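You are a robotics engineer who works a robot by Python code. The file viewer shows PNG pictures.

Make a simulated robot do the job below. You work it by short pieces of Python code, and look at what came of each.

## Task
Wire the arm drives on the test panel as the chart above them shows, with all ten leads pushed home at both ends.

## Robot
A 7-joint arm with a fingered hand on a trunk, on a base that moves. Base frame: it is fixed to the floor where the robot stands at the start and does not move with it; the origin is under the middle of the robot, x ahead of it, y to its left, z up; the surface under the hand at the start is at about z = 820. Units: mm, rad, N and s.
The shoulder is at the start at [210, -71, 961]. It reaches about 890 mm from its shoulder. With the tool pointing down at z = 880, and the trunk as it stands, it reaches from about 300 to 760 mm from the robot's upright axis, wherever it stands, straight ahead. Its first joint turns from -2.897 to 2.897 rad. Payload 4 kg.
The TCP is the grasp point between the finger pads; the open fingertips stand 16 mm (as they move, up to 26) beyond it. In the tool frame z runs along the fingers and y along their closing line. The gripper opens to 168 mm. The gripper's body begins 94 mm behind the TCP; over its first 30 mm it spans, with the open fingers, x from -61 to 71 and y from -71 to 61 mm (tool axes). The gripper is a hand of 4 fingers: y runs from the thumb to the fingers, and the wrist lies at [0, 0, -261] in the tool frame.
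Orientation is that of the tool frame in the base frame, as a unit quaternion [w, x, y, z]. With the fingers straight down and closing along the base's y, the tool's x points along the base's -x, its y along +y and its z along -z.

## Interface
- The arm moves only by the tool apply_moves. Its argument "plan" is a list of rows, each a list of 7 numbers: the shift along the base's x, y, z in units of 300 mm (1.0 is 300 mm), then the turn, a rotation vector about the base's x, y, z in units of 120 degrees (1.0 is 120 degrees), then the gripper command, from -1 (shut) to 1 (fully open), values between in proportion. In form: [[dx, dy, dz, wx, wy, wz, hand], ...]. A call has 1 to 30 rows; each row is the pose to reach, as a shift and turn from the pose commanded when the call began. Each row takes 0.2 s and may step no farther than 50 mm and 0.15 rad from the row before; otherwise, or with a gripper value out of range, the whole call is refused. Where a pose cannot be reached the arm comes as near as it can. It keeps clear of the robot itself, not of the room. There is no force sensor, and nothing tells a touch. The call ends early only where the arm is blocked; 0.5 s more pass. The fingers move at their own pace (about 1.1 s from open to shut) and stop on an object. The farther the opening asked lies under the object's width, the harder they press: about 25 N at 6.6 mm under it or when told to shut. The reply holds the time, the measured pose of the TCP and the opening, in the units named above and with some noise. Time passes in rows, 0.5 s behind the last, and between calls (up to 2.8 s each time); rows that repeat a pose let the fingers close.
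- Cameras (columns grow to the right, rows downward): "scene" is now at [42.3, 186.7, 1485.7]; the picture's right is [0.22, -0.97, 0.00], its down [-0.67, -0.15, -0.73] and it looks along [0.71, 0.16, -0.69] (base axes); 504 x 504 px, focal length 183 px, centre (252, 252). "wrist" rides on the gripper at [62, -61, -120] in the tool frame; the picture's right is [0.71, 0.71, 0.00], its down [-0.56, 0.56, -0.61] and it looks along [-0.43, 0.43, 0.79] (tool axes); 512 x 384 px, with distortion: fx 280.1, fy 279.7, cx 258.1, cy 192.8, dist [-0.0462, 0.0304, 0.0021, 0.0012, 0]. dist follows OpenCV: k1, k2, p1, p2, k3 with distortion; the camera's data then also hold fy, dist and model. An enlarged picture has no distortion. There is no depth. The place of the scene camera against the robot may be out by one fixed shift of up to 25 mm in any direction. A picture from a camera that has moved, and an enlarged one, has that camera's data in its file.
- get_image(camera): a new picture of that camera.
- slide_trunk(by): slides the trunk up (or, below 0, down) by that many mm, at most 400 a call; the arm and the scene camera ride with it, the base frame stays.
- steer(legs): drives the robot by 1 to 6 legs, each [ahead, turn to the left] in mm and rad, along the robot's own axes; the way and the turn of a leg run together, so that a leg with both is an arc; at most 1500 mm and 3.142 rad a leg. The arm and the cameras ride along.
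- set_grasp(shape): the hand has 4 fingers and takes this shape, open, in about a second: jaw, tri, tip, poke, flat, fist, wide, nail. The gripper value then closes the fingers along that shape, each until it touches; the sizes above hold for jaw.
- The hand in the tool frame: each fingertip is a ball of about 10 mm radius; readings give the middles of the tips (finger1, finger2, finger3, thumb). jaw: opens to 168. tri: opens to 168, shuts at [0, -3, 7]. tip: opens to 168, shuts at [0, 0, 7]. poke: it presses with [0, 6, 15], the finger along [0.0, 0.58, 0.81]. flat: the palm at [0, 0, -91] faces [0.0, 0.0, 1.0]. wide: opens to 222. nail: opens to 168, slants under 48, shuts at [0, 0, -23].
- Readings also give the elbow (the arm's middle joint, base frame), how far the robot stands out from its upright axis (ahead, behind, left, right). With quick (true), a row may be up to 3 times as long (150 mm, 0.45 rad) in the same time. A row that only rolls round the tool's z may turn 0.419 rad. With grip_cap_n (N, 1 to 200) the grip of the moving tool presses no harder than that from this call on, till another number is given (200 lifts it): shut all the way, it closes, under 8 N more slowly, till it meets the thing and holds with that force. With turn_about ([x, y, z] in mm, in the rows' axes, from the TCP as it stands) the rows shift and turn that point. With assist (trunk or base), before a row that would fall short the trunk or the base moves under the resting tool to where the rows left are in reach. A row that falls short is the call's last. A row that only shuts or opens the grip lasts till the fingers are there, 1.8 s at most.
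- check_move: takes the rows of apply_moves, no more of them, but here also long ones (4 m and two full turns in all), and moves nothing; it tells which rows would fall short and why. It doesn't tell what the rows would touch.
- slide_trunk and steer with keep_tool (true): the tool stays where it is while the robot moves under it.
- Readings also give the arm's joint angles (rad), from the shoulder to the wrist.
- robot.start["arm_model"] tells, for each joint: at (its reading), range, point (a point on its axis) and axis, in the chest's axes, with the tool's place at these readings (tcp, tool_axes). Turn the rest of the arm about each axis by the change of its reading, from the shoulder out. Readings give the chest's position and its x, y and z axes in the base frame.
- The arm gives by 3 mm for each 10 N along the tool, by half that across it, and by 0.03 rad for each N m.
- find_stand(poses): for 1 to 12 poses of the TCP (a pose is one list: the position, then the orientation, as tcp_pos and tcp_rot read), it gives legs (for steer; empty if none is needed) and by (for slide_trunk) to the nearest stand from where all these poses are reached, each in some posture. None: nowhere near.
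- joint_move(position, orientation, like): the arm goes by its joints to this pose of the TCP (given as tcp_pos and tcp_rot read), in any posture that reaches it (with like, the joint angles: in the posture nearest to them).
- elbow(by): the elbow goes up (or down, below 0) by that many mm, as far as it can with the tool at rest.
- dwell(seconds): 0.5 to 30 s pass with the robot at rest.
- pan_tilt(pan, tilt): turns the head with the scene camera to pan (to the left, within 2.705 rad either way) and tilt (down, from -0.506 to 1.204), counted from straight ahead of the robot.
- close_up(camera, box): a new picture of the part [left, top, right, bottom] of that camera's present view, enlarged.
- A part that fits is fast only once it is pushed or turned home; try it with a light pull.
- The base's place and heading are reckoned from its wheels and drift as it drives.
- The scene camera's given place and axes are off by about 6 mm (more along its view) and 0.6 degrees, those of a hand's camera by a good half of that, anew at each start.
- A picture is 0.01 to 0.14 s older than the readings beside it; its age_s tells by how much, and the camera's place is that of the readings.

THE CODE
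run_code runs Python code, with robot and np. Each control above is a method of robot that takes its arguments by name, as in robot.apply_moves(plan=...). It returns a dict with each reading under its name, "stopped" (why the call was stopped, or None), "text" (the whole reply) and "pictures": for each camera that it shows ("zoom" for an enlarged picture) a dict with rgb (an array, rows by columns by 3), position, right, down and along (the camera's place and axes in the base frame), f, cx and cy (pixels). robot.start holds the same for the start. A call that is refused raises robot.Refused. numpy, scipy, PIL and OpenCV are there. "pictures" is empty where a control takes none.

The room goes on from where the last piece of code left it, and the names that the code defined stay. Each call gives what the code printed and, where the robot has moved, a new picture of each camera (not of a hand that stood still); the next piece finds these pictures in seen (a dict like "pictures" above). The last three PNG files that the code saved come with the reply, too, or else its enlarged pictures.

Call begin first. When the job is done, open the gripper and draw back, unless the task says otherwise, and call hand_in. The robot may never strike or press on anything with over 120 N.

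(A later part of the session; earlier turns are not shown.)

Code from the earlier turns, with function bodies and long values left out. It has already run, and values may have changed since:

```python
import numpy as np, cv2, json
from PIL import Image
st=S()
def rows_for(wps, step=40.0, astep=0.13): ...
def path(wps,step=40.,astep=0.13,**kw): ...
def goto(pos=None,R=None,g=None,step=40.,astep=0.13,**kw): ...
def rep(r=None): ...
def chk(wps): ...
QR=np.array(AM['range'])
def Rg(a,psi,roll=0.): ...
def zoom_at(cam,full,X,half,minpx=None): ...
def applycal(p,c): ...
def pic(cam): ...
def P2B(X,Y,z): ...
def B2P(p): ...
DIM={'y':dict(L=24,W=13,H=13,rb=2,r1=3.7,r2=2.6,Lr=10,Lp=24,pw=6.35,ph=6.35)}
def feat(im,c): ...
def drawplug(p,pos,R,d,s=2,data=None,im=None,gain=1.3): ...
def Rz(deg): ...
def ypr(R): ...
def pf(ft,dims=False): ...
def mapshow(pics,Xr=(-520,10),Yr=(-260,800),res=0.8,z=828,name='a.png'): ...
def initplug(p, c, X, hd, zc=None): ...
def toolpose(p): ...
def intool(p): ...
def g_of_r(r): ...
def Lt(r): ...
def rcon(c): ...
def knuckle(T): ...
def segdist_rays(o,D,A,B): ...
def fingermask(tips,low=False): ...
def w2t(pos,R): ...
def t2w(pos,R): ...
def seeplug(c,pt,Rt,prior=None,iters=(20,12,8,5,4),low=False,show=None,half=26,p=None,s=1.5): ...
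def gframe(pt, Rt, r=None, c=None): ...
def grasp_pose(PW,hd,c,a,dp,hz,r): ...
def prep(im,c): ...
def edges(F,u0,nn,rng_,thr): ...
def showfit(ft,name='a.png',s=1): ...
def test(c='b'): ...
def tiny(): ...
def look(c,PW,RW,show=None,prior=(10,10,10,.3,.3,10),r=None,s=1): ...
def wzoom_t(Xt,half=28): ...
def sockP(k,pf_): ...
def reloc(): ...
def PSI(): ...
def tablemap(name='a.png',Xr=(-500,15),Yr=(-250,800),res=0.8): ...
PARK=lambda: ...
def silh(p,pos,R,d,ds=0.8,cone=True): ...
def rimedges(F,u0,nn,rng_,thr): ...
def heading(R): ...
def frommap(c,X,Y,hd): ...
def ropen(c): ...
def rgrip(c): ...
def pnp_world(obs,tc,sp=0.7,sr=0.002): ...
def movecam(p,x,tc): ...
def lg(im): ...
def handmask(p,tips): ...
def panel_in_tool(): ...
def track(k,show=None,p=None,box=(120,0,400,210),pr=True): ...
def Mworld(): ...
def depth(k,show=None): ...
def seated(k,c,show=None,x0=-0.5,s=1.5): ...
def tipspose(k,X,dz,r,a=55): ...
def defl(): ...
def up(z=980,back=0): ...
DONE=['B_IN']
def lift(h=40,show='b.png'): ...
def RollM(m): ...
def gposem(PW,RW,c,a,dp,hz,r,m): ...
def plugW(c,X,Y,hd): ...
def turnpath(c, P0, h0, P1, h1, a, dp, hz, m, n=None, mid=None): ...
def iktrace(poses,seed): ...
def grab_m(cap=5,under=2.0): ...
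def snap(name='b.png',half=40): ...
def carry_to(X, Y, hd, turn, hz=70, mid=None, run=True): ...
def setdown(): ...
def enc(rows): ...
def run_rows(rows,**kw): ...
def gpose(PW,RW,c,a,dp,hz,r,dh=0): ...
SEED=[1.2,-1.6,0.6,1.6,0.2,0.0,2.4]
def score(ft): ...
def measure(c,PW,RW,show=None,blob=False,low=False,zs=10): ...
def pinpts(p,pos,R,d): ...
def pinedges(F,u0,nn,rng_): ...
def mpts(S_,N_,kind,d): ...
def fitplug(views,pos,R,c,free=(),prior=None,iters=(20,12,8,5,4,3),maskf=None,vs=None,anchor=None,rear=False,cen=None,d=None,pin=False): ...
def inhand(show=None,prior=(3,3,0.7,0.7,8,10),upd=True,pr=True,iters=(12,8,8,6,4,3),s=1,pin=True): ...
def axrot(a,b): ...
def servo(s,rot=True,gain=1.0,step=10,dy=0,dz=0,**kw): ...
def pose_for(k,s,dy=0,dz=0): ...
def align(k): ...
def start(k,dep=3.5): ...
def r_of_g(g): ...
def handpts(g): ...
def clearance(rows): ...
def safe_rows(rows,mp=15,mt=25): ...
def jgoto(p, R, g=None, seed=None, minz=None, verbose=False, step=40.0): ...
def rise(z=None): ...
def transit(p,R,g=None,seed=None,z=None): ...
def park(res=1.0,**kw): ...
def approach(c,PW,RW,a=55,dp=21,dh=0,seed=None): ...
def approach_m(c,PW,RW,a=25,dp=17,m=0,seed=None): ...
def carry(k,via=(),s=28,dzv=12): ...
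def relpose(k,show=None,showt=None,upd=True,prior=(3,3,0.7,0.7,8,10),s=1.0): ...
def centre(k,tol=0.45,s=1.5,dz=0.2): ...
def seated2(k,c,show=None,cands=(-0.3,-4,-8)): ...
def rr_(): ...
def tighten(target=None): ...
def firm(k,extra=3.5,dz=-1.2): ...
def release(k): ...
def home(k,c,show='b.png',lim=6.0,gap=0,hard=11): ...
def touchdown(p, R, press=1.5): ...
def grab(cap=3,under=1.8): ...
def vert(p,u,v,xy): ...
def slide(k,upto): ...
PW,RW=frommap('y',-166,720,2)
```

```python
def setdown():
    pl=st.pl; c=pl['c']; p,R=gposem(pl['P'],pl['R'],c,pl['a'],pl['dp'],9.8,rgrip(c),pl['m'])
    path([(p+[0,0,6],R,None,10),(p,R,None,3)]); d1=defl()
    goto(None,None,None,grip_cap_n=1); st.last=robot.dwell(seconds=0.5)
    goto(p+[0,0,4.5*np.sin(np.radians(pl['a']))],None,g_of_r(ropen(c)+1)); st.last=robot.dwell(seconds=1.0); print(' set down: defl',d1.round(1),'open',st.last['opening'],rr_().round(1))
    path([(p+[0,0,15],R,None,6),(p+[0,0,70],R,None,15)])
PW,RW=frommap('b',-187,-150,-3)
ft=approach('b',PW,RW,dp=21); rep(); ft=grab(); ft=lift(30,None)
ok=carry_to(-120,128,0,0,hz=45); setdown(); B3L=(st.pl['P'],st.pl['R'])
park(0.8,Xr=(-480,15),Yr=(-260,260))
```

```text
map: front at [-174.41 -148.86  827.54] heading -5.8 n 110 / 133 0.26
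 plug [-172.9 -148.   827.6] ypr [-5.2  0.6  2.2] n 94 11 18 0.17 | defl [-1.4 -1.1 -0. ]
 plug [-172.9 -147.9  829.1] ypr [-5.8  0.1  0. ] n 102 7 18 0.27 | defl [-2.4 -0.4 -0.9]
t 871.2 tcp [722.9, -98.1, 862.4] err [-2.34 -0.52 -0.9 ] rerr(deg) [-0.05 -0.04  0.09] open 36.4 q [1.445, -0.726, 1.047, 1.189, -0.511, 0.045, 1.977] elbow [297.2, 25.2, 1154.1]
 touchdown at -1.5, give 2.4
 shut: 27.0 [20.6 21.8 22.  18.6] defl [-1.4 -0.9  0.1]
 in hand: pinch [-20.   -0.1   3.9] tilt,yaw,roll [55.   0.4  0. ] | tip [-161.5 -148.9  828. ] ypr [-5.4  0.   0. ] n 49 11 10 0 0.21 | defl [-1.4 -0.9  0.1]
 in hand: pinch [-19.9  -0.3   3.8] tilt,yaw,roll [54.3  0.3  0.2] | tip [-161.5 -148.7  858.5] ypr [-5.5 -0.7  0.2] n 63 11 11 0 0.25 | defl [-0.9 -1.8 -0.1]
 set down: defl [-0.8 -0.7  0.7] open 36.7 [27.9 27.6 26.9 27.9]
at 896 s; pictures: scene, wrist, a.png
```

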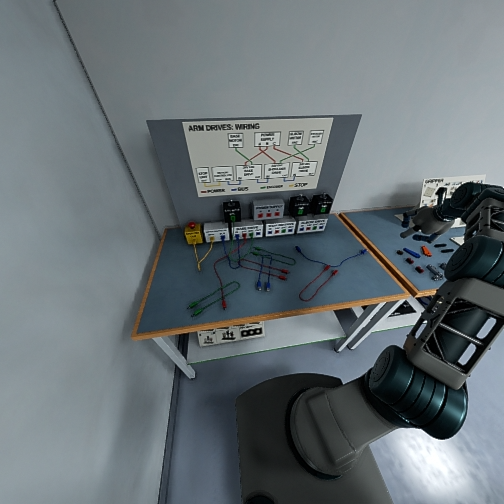

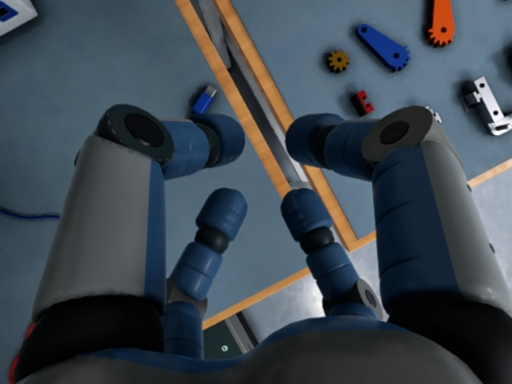

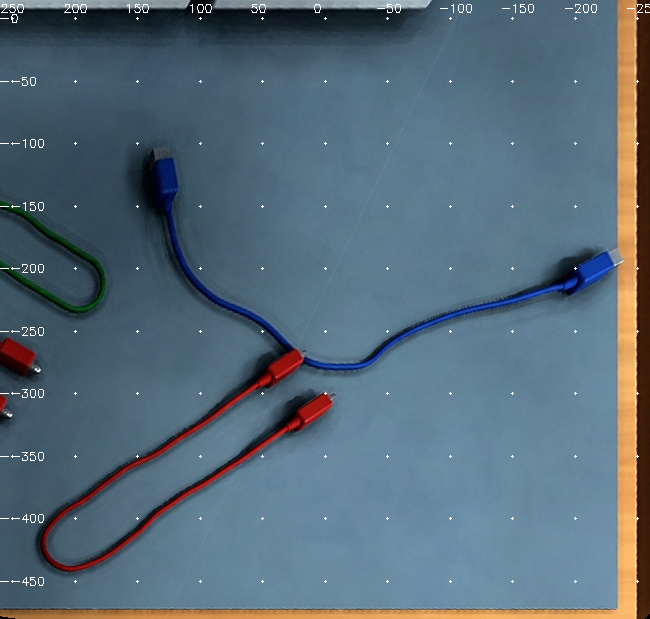

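```python
import inspect
names=['park','frommap','approach','grab','lift','carry','align','centre','start','firm','release','seated2','home','pose_for','gpose','transit','approach_m','grab_m','carry_to','setdown','inhand','tipspose','Rg']
tablemap(res=1.0)
rep()
```

```text
t 895.7 tcp [588.9, -191.6, 1060.1] err [-2.04 -1.18  0.1 ] rerr(deg) [ 0.21 -0.3   0.35] open 36.7 q [1.405, -0.567, 0.579, 1.058, -0.323, 0.895, 2.327] elbow [235.3, 51.7, 1256.5]
at 896 s; pictures: a.png
```

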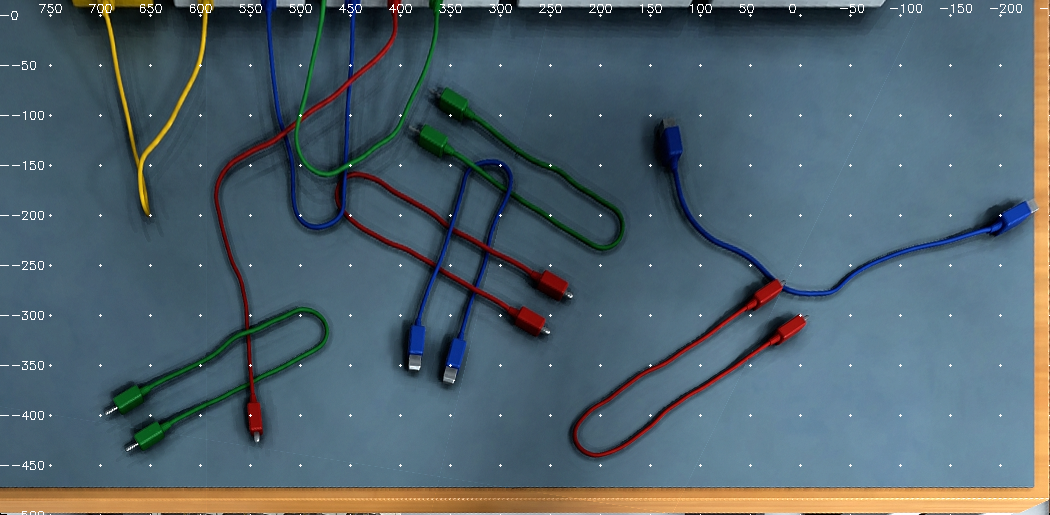

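```python
PW,RW=frommap('b',-203,-213,-62)
print(iktrace([gpose(PW,RW,'b',55,21,45,26),gpose(PW,RW,'b',55,21,10,26)],st.last['joint angles']).round(2))
print(iktrace([gpose(PW,RW,'b',55,21,45,26),gpose(PW,RW,'b',55,21,10,26)],SEED).round(2))
z=zoom_at('scene',pic('scene'),P2B(-203,-213,828),40); Image.fromarray(z['rgb']).resize((756,756),Image.LANCZOS).save('b.png')
```

```text
map: front at [-196.51 -222.22  827.54] heading -61.6 n 116 / 124 0.54
[[ 1.19 -0.87  1.01  1.18  0.59  0.11  2.77  0.  ]
 [ 1.18 -0.86  1.09  1.17  0.59  0.06  2.8   0.  ]]
[[ 1.22 -0.91  1.03  1.15  0.6   0.13  2.76  0.  ]
 [ 1.21 -0.9   1.11  1.13  0.59  0.07  2.8   0.  ]]
at 896 s; pictures: b.png
```

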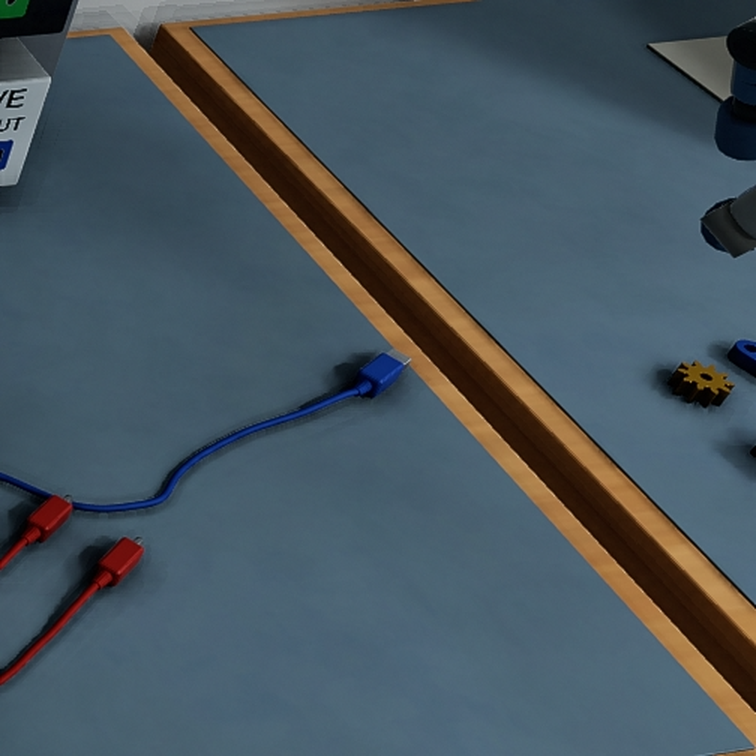

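```python
ft=approach('b',PW,RW,a=55,dp=21); rep()
```

```text
plug [-196.8 -221.1  825.5] ypr [-62.6   0.1   0. ] n 87 7 17 0.37 | defl [ 0.2 -2.   0.4]
 plug [-197.5 -222.1  825.6] ypr [-62.2   0.2   0.7] n 104 7 17 0.37 | defl [ 0.7 -0.4  0.2]
t 899.9 tcp [715.2, -158.4, 861.6] err [ 0.73 -0.34  0.23] rerr(deg) [0.04 0.23 0.03] open 36.4 q [1.124, -0.794, 1.047, 1.204, 0.597, 0.072, 2.801] elbow [388.6, 126.1, 1156.6]
at 900 s; pictures: scene, wrist, a.png
```

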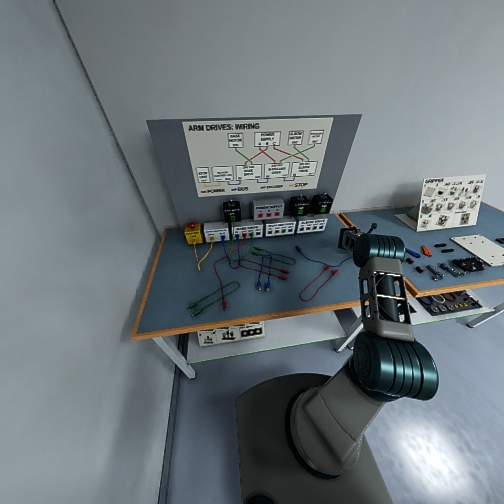

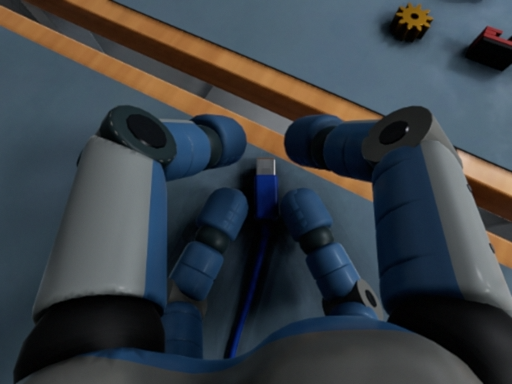

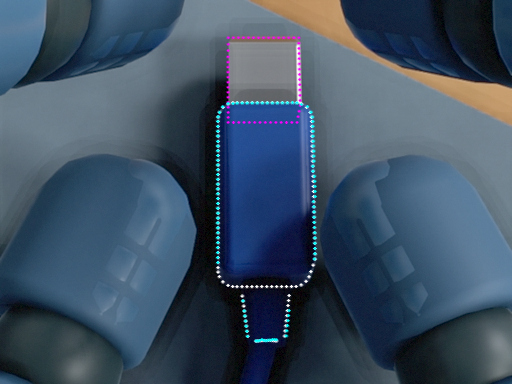

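```python
ft=grab(); ft=lift(45,'b.png'); rep()
```

```text
touchdown at -1.5, give 2.6
 shut: 28.6 [19.  21.  22.9 20.9] defl [1.3 0.6 1.8]
 in hand: pinch [-21.9   0.2   2.9] tilt,yaw,roll [55.  -1.8 -0. ] | tip [-191.9 -234.2  825.6] ypr [-64.   0.  -0.] n 49 10 9 0 0.28 | defl [1.3 0.6 1.8]
 in hand: pinch [-22.2   0.1   3.4] tilt,yaw,roll [55.4 -2.9 -0. ] | tip [-192.4 -234.8  870. ] ypr [-65.1   0.4  -0. ] n 59 8 9 0 0.22 | defl [-0.6 -0.4 -0.7]
t 911.8 tcp [713.1, -159.6, 889.2] err [-0.59 -0.44 -0.74] rerr(deg) [0.13 0.23 0.07] open 28.2 q [1.129, -0.794, 0.976, 1.236, 0.588, 0.103, 2.77] elbow [380.4, 127.2, 1175.5]
at 912 s; pictures: scene, wrist, a.png, b.png
```

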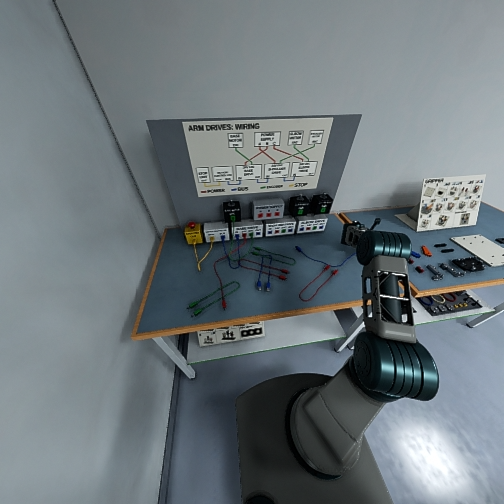

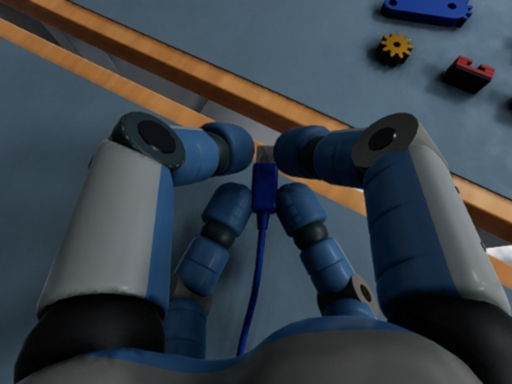

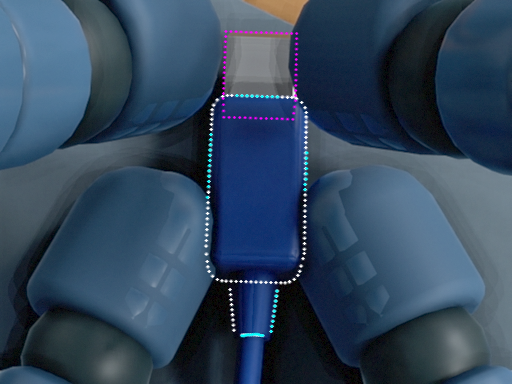

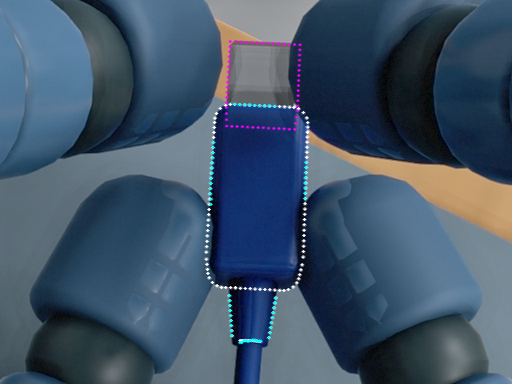

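```python
def viapose(X,Y,z,hd):
    # plug tip at (X,Y,z), panel heading hd, tool tilt as gripped
    pl=st.pl; d=DIM[pl['c']]; R=Rg(pl['a'],hd+PSI()); return P2B(X,Y,z)-R@(pl['pt']+pl['Rt'][:,0]*d['Lp']),R
k='E_IN'
r=carry(k,via=[viapose(-110,-170,875,-45),viapose(-60,-40,875,-15)]); r=align(k)
```

```text
tip-hole [-28.63   0.11   0.38] ypr [ 0.5 -0.8 -0.2] | pinch [-22.    0.2   3.3] n 58 11 8 0 0.26 | panel 189 defl [-0.6 -1.4 -0.7]
 tip-hole [-9.6   0.25  0.12] ypr [ 0.4 -1.4  0.4] | pinch [-22.    0.2   3.4] n 54 11 9 0 0.30 | panel 89 defl [-0.1 -0.9 -0.9]
 tip-hole [-4.28  0.92  0.07] ypr [ 0.3 -1.4  0.4] | pinch [-22.    0.2   3.1] n 55 11 9 0 0.23 | panel 65 defl [ 0.2  0.3 -1.6]
 tip-hole [-2.61 -0.96 -0.18] ypr [ 0.1 -1.5  0.3] | pinch [-22.    0.2   3. ] n 57 10 8 0 0.19 | panel 58 defl [ 0.4 -0.3 -1.9]
at 932 s; pictures: scene, wrist, c.png
```

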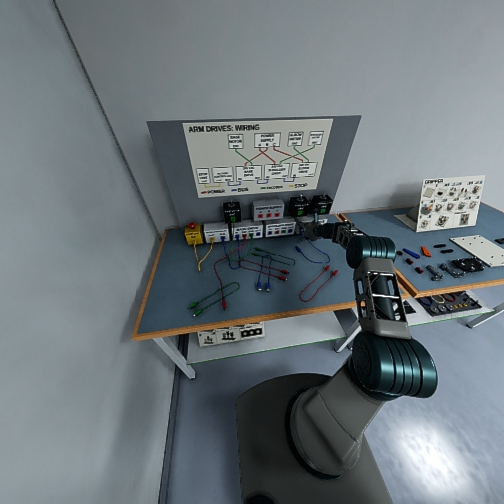

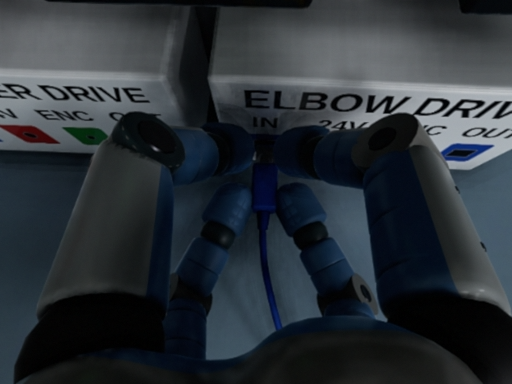

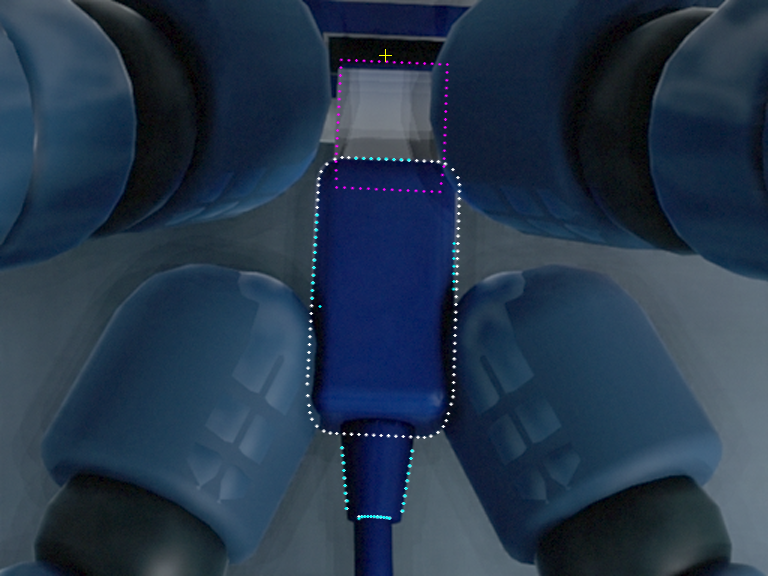

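```python
print(centre(k)); r=start(k,3.5)
```

```text
tip-hole [-1.01 -0.08  0.53] ypr [ 0.1 -1.9  0.4] | pinch [-22.    0.2   3.1] n 56 10 8 0 0.25 | panel 46 defl [ 0.9 -0.5 -1. ]
True
 tip-hole [ 2.38 -0.2  -0.71] ypr [-0.7  0.6  0.1] | pinch [-22.   -0.8   4.2] n 53 11 9 0 0.25 | panel 27 defl [-0.  -0.8 -0.8]
at 941 s; pictures: scene, wrist, a.png
```

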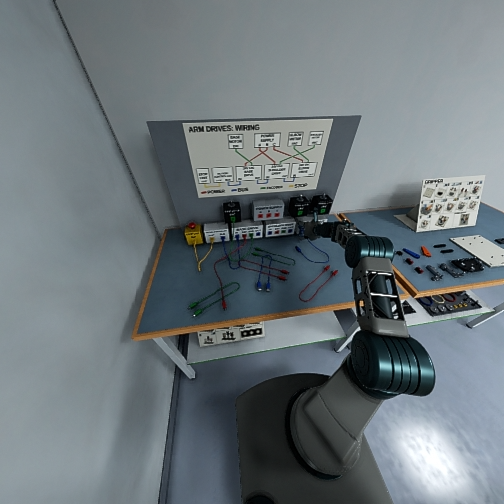

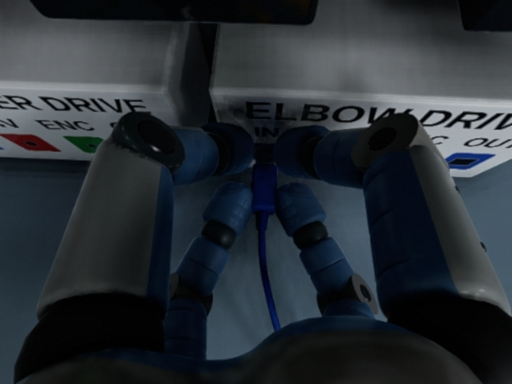

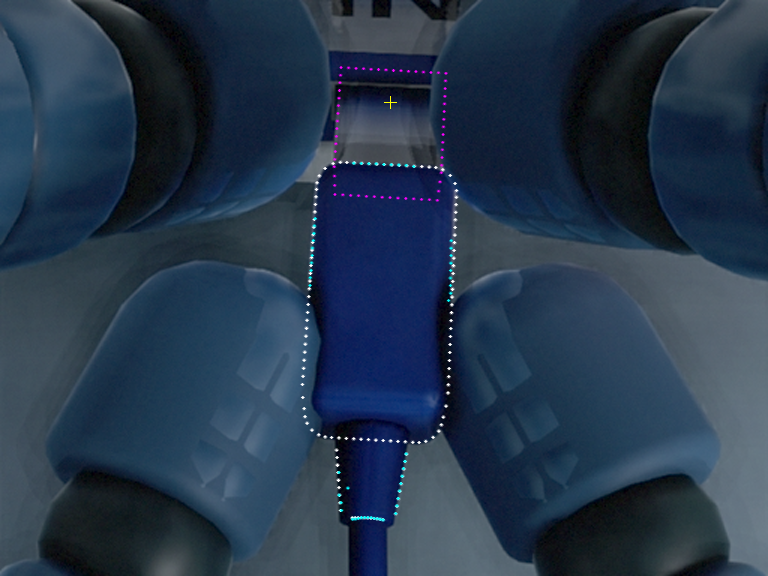

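```python
def finish(k,c):
    firm(k); release(k); seated2(k,c,'a.png'); home(k,c,gap=float(st.gap)); print('final gap',k,round(float(st.gap),2))
finish(k,'b')
```

```text
firm: 25.4 [ 7.1 19.2 18.8 13.3] defl [ 0.4 -1.4 -0.9]
  push [(3.0, [-1.7, 0.1, 0.4]), (6.0, [-2.7, -1.2, -1.2]), (9.0, [-3.3, -1.7, -0.9]), (12.0, [-4.8, -0.8, -2.1]), (14.1, [-7.3, -3.1, -1.2])] advance 6.9 of 9.6
 open: 36.6 [27.  27.2 27.4 27.8]
 seated E_IN : gap 3.88 [ 0.1 -0.2] ypr [ 3.1 -2.1  4.5] n 74 11 0.34 panel 82
 home: (defl,advance-gap) [(-4.2, -2.1), (-4.6, -0.3), (-3.1, 3.4), (-3.9, 4.8), (-5.5, 5.4), (-4.8, 8.3), (-6.6, 8.7)] [-7.8 -2.   0.4]
 seated E_IN : gap -0.49 [ 0.4 -0.2] ypr [ 0.9 -3.   3. ] n 65 11 0.31 panel 75
final gap E_IN -0.49
at 969 s; pictures: scene, wrist, a.png, b.png
```

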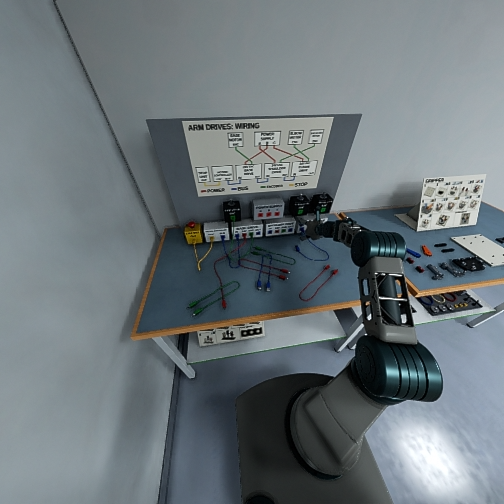

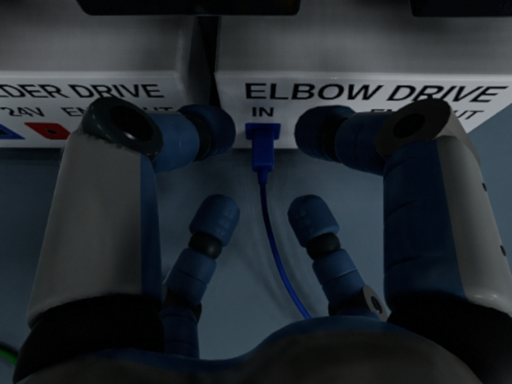

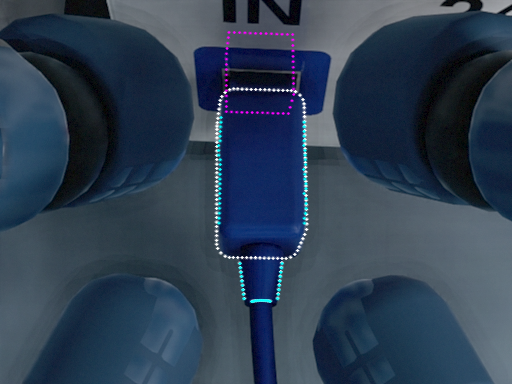

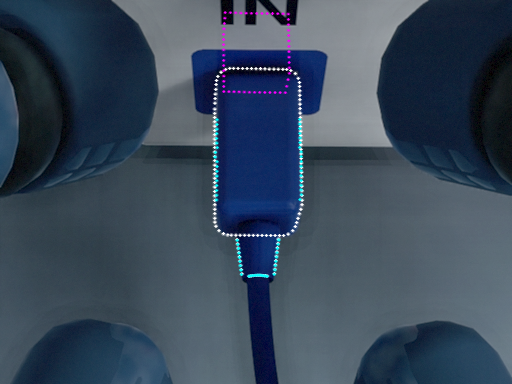

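```python
park(1.0)
```

```text
at 974 s; pictures: scene, wrist, a.png
```

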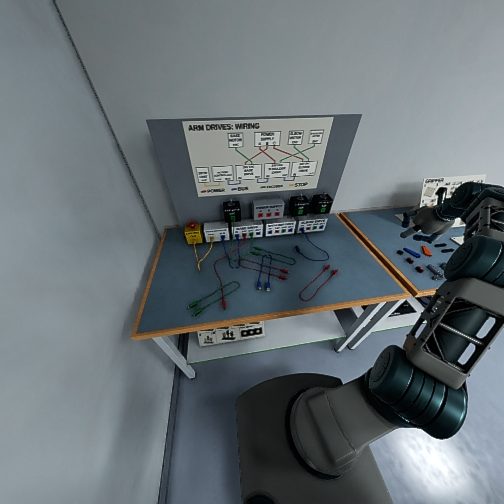

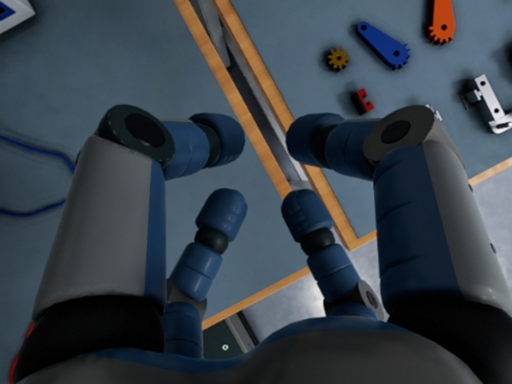

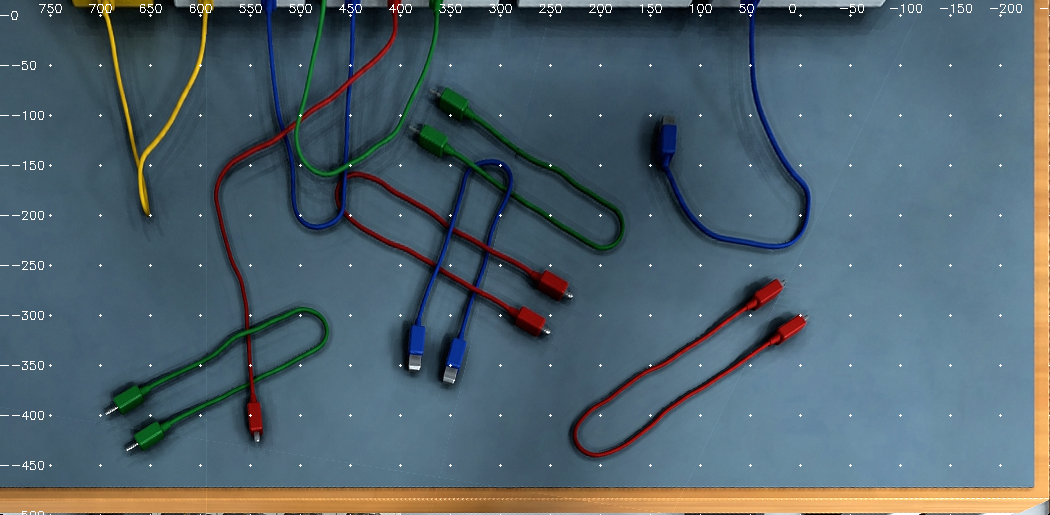

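```python
PW,RW=frommap('b',-125,133,-2)
ft=approach('b',PW,RW,a=55,dp=21); rep()
```

```text
map: front at [-115.11  133.87  827.54] heading -2.6 n 111 / 129 0.31
 plug [-115.4  134.1  828.8] ypr [-3.5  0.1 -0. ] n 96 8 18 0.30 | defl [-1.1  0.5 -0.6]
 plug [-116.3  135.8  828.4] ypr [-3.4  0.1  0. ] n 89 0 18 0.21 | defl [ 0.8 -2.  -0.1]
t 979.0 tcp [764.4, 185.3, 864.6] err [ 0.96 -1.96 -0.12] rerr(deg) [ 0.22 -0.03  0.28] open 35.2 q [1.258, -1.196, 0.763, 1.688, -0.012, -0.271, 2.346] elbow [340.2, 182.8, 1212.6]
at 979 s; pictures: scene, wrist, a.png
```

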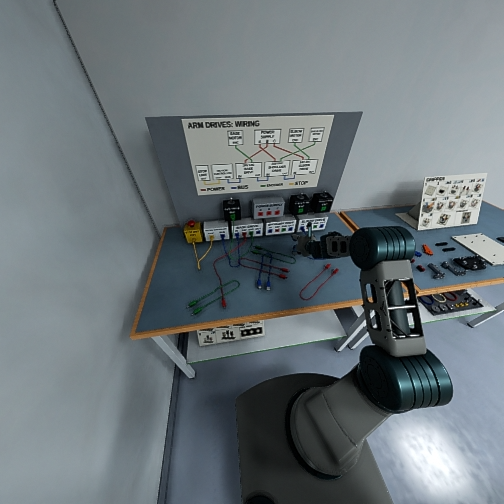

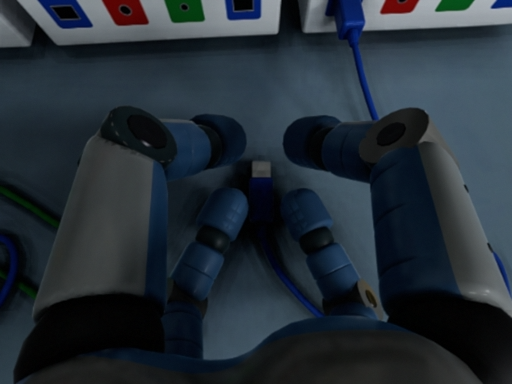

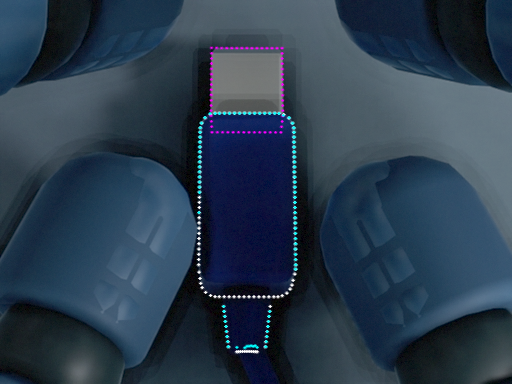

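```python
ft=grab(); ft=lift(40,'b.png'); k='S_OUT'; r=carry(k); r=align(k); print(centre(k))
```

```text
touchdown at -1.5, give 1.4
 shut: 25.9 [18.5 21.  20.9 19.8] defl [-0.9 -3.4  1.1]
 in hand: pinch [-22.3  -0.9   3.9] tilt,yaw,roll [55.1 -0.7 -0. ] | tip [-102.7  135.2  827.3] ypr [-4.2  0.1 -0. ] n 43 9 7 0 0.22 | defl [-0.9 -3.4  1.1]
 in hand: pinch [-22.3  -0.9   4.4] tilt,yaw,roll [53.5 -0.7 -0. ] | tip [-102.6  135.2  867.6] ypr [-4.1 -1.5 -0. ] n 52 7 7 0 0.39 | defl [ 1.2 -2.  -0.5]
 tip-hole [-29.35  -1.15  -0.78] ypr [-0.1  1.  -0. ] | pinch [-22.3  -0.9   4.4] n 51 7 6 0 0.38 | panel 188 defl [-0.4 -1.   0.2]
 tip-hole [-9.49 -0.01 -0.78] ypr [-0.1  0.6 -0.1] | pinch [-22.4  -0.8   4.3] n 52 8 7 0 0.25 | panel 101 defl [-0.2 -1.  -1.3]
 tip-hole [-4.1  -0.29  0.49] ypr [-0.2  0.2 -0.1] | pinch [-22.3  -0.8   4.2] n 50 8 7 0 0.31 | panel 67 defl [ 0.3 -1.6 -1.2]
 tip-hole [-1.98  0.24  0.16] ypr [-0.4  0.1 -0.2] | pinch [-22.3  -0.8   4.2] n 50 8 7 0 0.19 | panel 55 defl [ 1.3 -1.8 -0.3]
True
at 989 s; pictures: scene, wrist, a.png, b.png, c.png
```

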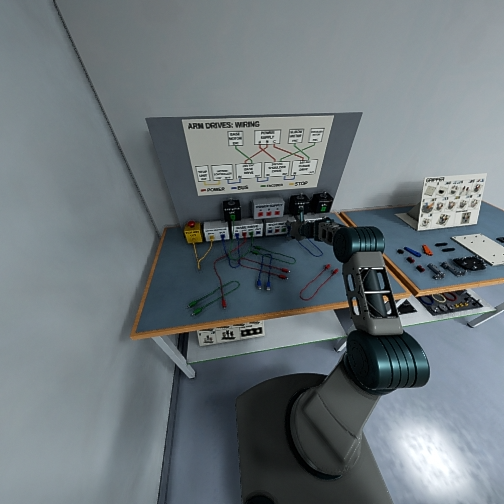

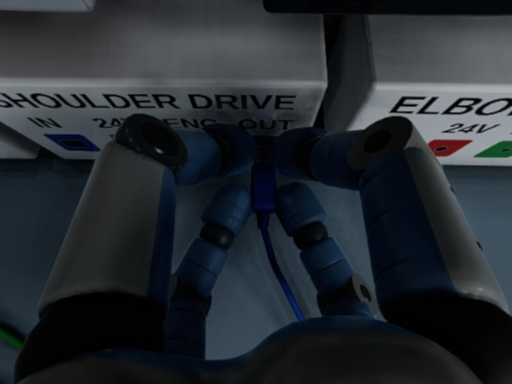

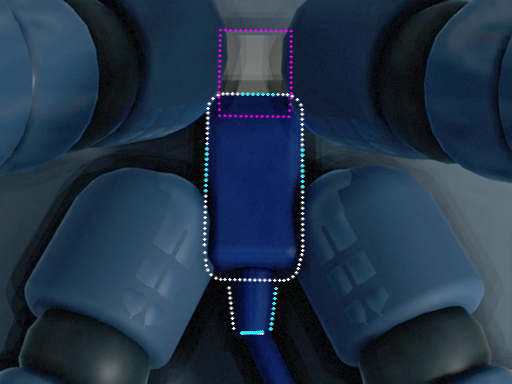

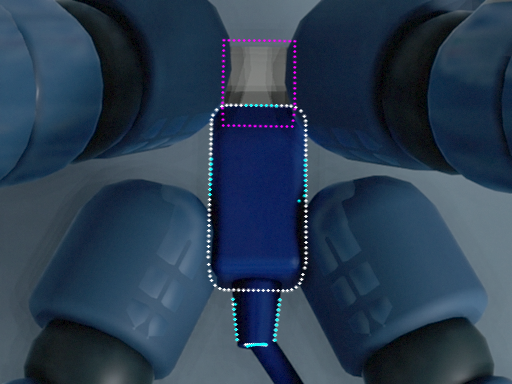

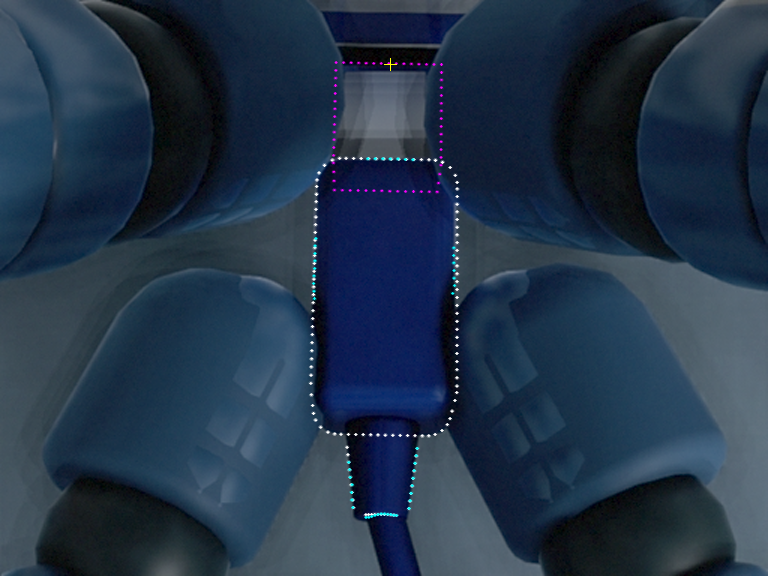

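```python
def insert(k,c):
    r=start(k,5 if c=='g' else 3.5)
    if st.rel['tip'][0]>1.9 and max(abs(st.rel['tip'][1:]))<1.6: finish(k,c)
    else: print('not started')
insert(k,'b')
```

```text
tip-hole [ 2.33  0.32 -0.95] ypr [-0.3  2.2  0. ] | pinch [-21.9  -0.8   4. ] n 52 11 7 0 0.19 | panel 22 defl [-0.1 -1.2  0.3]
 firm: 26.9 [ 8.3 19.9 19.2 13.1] defl [-0.7 -1.7  0.4]
  push [(3.0, [-1.0, -1.6, -1.8]), (6.0, [-2.6, -2.9, -0.5]), (9.0, [-3.9, -2.1, -1.0]), (12.0, [-5.1, -2.4, -1.5]), (14.2, [-4.9, -2.0, -2.2])] advance 9.4 of 9.7
 open: 35.7 [23.9 26.  26.2 24.9]
 seated S_OUT : gap 0.83 [0.1 0. ] ypr [ 0.8  0.3 -1. ] n 75 11 0.17 panel 71
 home: (defl,advance-gap) [(1.3, 6.5), (-0.4, 6.9), (-0.5, 9.1), (-1.9, 9.8), (-4.0, 9.9), (-5.9, 10.3), (-8.2, 10.2)] [-9.7 -2.3 -1.1]
 seated S_OUT : gap -0.20 [0.3 0. ] ypr [ 0.4  0.3 -0.8] n 71 11 0.17 panel 64
final gap S_OUT -0.2
at 1016 s; pictures: scene, wrist, a.png, b.png
```

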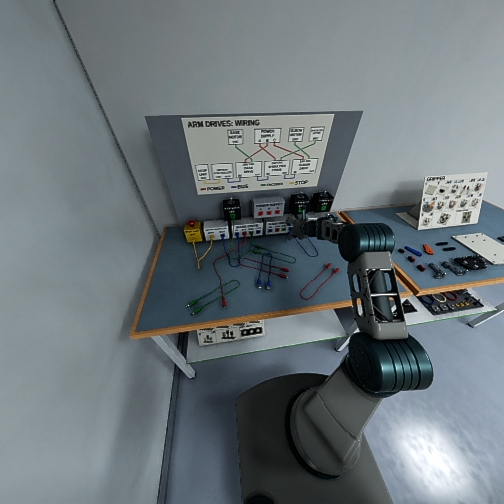

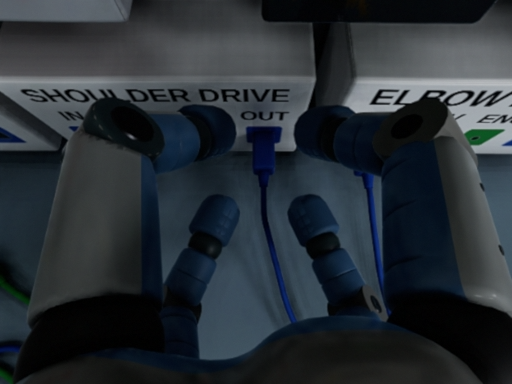

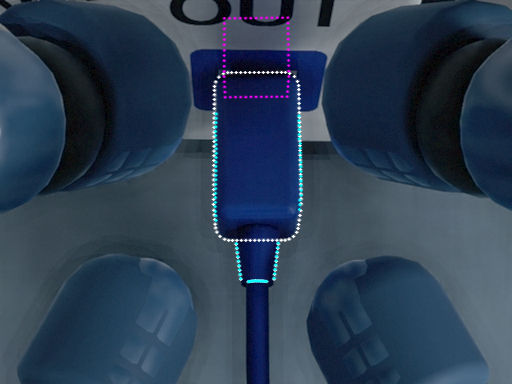

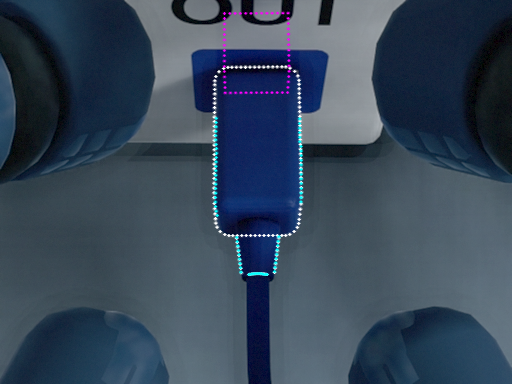

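```python
park(1.0); print(st.last['chest'] if 'chest' in st.last else [k for k in st.last])
mapshow(st.map,(-460,-40),(120,560),0.45,name='b.png');
```

```text
['stopped', 'text', 'time', 'tcp_pos', 'tcp_rot', 'opening', 'shape', 'fingertips', 'joint angles', 'elbow', "joints allow a turn about the tool's z of", 'trunk travel left (down, up)', 'robot x, y, heading', 'stands out', 'chest position', 'chest axes', 'head pan, tilt', 'pictures']
at 1022 s; pictures: scene, wrist, a.png, b.png
```

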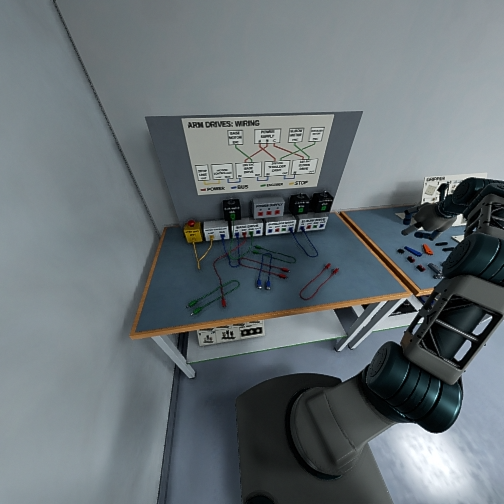

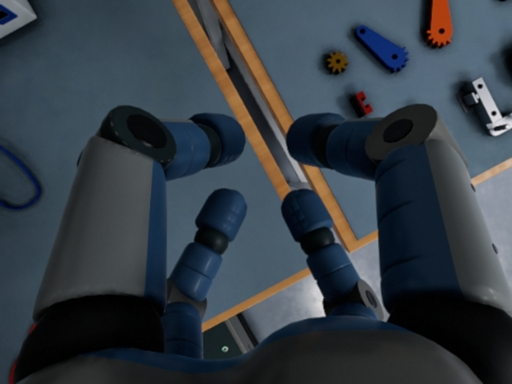

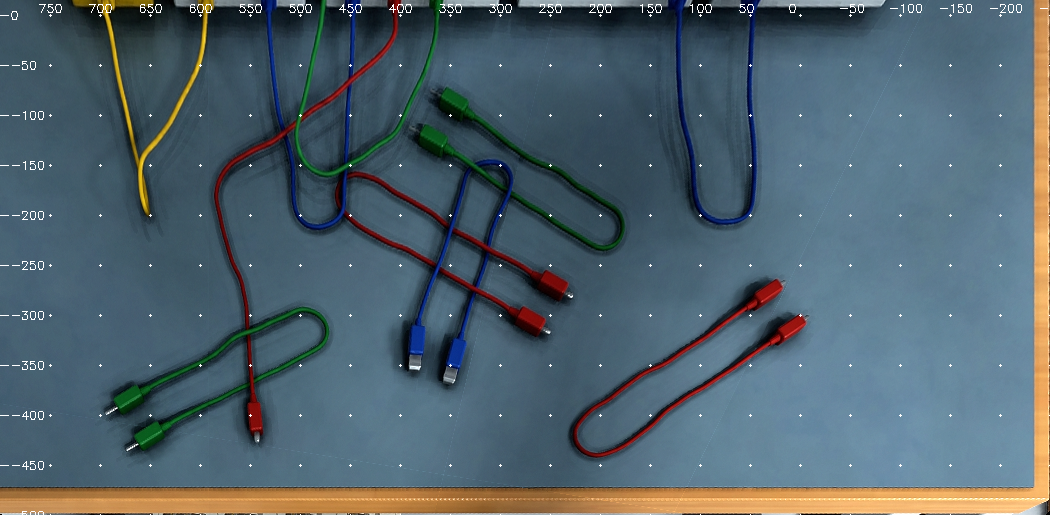

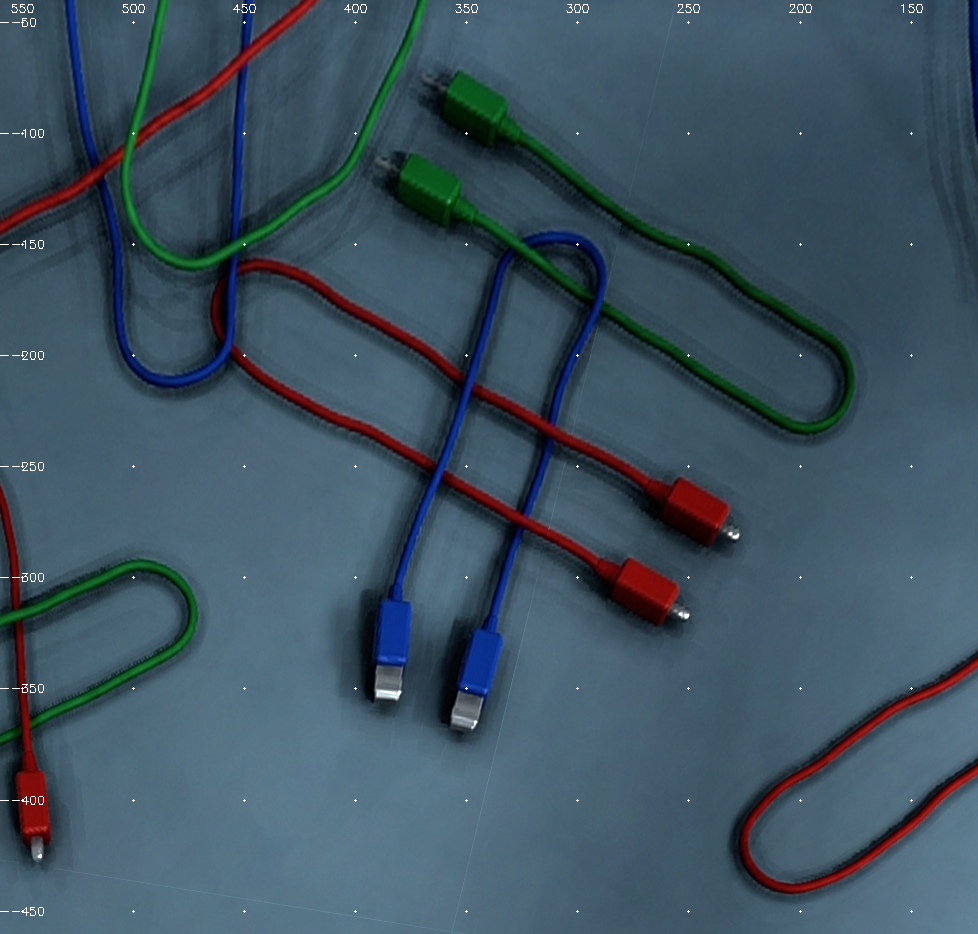

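```python
print(st.last['chest position'],st.last['trunk travel left (down, up)'],st.last['robot x, y, heading'])
PW,RW=frommap('g',-385,672,115)
print(iktrace([gpose(PW,RW,'g',55,22,45,26),gpose(PW,RW,'g',55,22,10,26)],SEED).round(2))
print(iktrace([gpose(PW,RW,'g',55,22,45,26),gpose(PW,RW,'g',55,22,10,26)],[1.5,-1.6,0.6,1.6,0.2,-1.0,1.4]).round(2))
print(QR)
mapshow(st.map,(-480,-250),(430,750),0.35,name='b.png');
```

```text
[12.9, 334.2, 1044.9] [-531.0, 59.0] [14.5, 335.8, 0.058]
map: front at [-391.3   683.33  826.55] heading 122.1 n 110 / 120 0.20
[[ 0.53 -0.92  1.11  1.05 -1.33  0.59  1.64  0.01]
 [ 0.54 -0.94  1.18  1.04 -1.29  0.57  1.57  0.  ]]
[[ 0.48 -0.86  1.06  1.15 -1.31  0.59  1.58  0.01]
 [ 0.48 -0.87  1.14  1.14 -1.26  0.56  1.5   0.  ]]
[[-2.86  2.86]
 [-2.36  2.36]
 [-1.47  2.06]
 [ 0.03  2.57]
 [-1.47  1.47]
 [-2.01  2.01]
 [-3.    3.  ]]
at 1022 s; pictures: b.png
```

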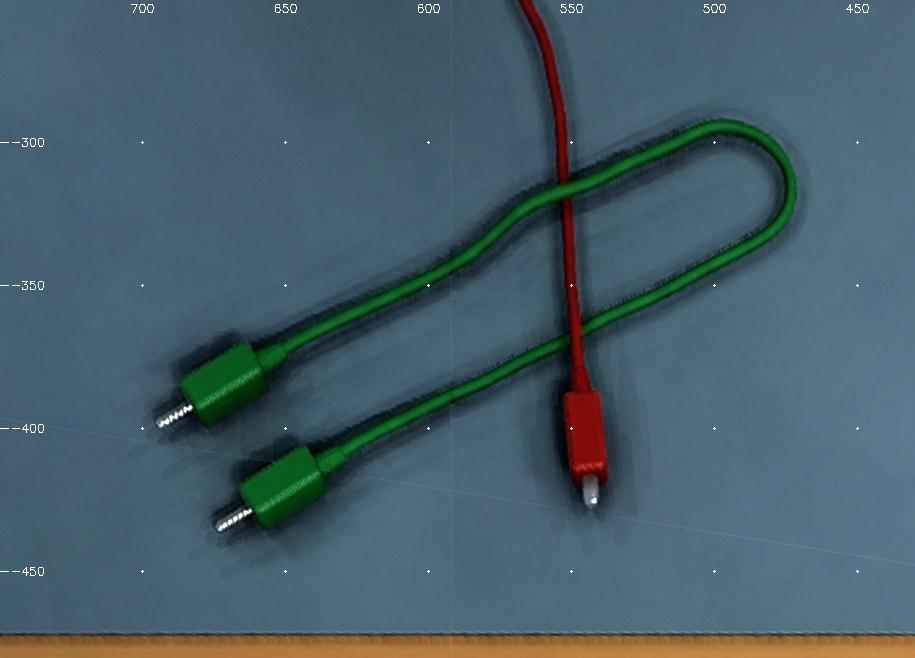

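```python
st.last=robot.slide_trunk(by=35,keep_tool=True); rep(); print(st.last['chest position'])
sd=[0.53,-0.92,1.11,1.05,-1.33,0.59,1.64]
print(iktrace([gpose(PW,RW,'g',55,22,45,26),gpose(PW,RW,'g',55,22,10,26)],sd).round(2))
ft=approach('g',PW,RW,a=55,dp=22,seed=sd); rep()
```

```text
t 1022.9 tcp [591.2, -192.0, 1059.9] err [ 0.26 -1.58 -0.1 ] rerr(deg) [ 0.05 -0.32 -0.03] open 36.5 q [1.408, -0.585, 0.581, 1.134, -0.276, 0.819, 2.29] elbow [232.7, 56.1, 1277.4]
[12.6, 333.6, 1079.1]
[[ 0.54 -0.93  1.18  1.04 -1.29  0.57  1.57  0.  ]
 [ 0.53 -0.93  1.26  1.02 -1.25  0.56  1.5   0.  ]]
Traceback (most recent call last):
  File "code129", line 4, in <module>
    ft=approach('g',PW,RW,a=55,dp=22,seed=sd); rep()
  File "code89", line 56, in approach
    transit(p,R,g_of_r(ro),seed)
    ~~~~~~~^^^^^^^^^^^^^^^^^^^^^
  File "code89", line 50, in transit
    jgoto(P2B(min(P[0],-150),P[1],max(z,P[2])),R,g,seed)
    ~~~~~^^^^^^^^^^^^^^^^^^^^^^^^^^^^^^^^^^^^^^^^^^^^^^^
  File "code89", line 29, in jgoto
    if e>2: raise RuntimeError('no ik %s %s'%(q,e))
            ^^^^^^^^^^^^^^^^^^^^^^^^^^^^^^^^^^^^^^^
RuntimeError: no ik [ 0.26 -0.58  0.64  1.36 -1.42  0.63  1.78] 16.204094512379935
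at 1023 s; pictures: scene, wrist
```

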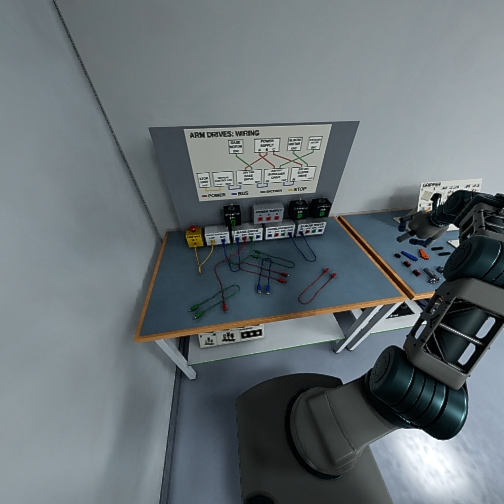

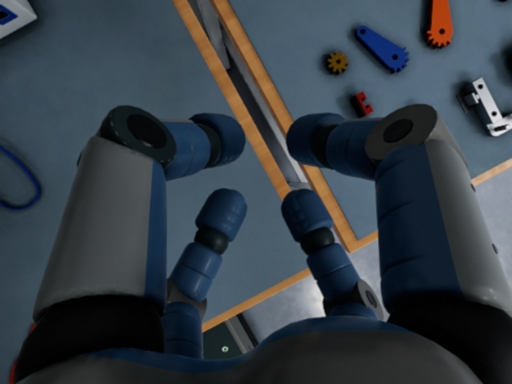

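```python
def approach2(c,PW,RW,a=55,dp=21,dh=0):
    ro=ropen(c); p,R=gpose(PW,RW,c,a,dp,45,ro,dh)
    safe_rows(rows_for([(p,R,g_of_r(ro))],25,0.1),10,15)
    t=chk([(p-[0,0,38],R,None)])
    if not t.startswith('every'): raise RuntimeError(t[:300])
    ft=measure(c,PW,RW,blob=True,zs=2); PW,RW=ft['P'],Rz(heading(ft['RW']))
    goto(*gpose(PW,RW,c,a,dp,24,ro,dh),step=15)
    ft=measure(c,PW,RW,'a.png',zs=2); st.pl=dict(c=c,P=ft['P'],R=Rz(heading(ft['RW'])),a=a,dp=dp,dh=dh,m=0); return ft
p,R=gpose(PW,RW,'g',55,22,45,ropen('g'))
jgoto(np.r_[p[:2],1060],Rg(55,80),g_of_r(ropen('g')),seed=[0.8,-1.1,0.8,1.4,-1.0,0.3,1.9]); rep()
ft=approach2('g',PW,RW,55,22); rep()
```

```text
t 1029.6 tcp [477.8, 701.0, 1058.7] err [-0.8  -0.69 -1.3 ] rerr(deg) [ 0.13  0.07 -0.29] open 30.7 q [0.792, -1.45, 0.26, 1.848, -0.546, 0.166, 2.028] elbow [274.9, 293.9, 1320.6]
 plug [-391.1  686.   826.8] ypr [121.    0.1  -0. ] n 100 8 11 0.21 | defl [-0.7 -2.9  0.3]
 plug [-391.1  684.4  826. ] ypr [121.1  -0.1   0. ] n 75 7 12 0.46 | defl [ 1.1 -0.9  0.4]
t 1032.9 tcp [479.4, 703.3, 863.3] err [ 1.12 -0.8   0.41] rerr(deg) [-0.17  0.02 -0.03] open 30.7 q [0.459, -0.841, 1.127, 1.218, -1.21, 0.531, 1.431] elbow [455.4, 380.7, 1151.9]
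at 1033 s; pictures: scene, wrist, a.png
```

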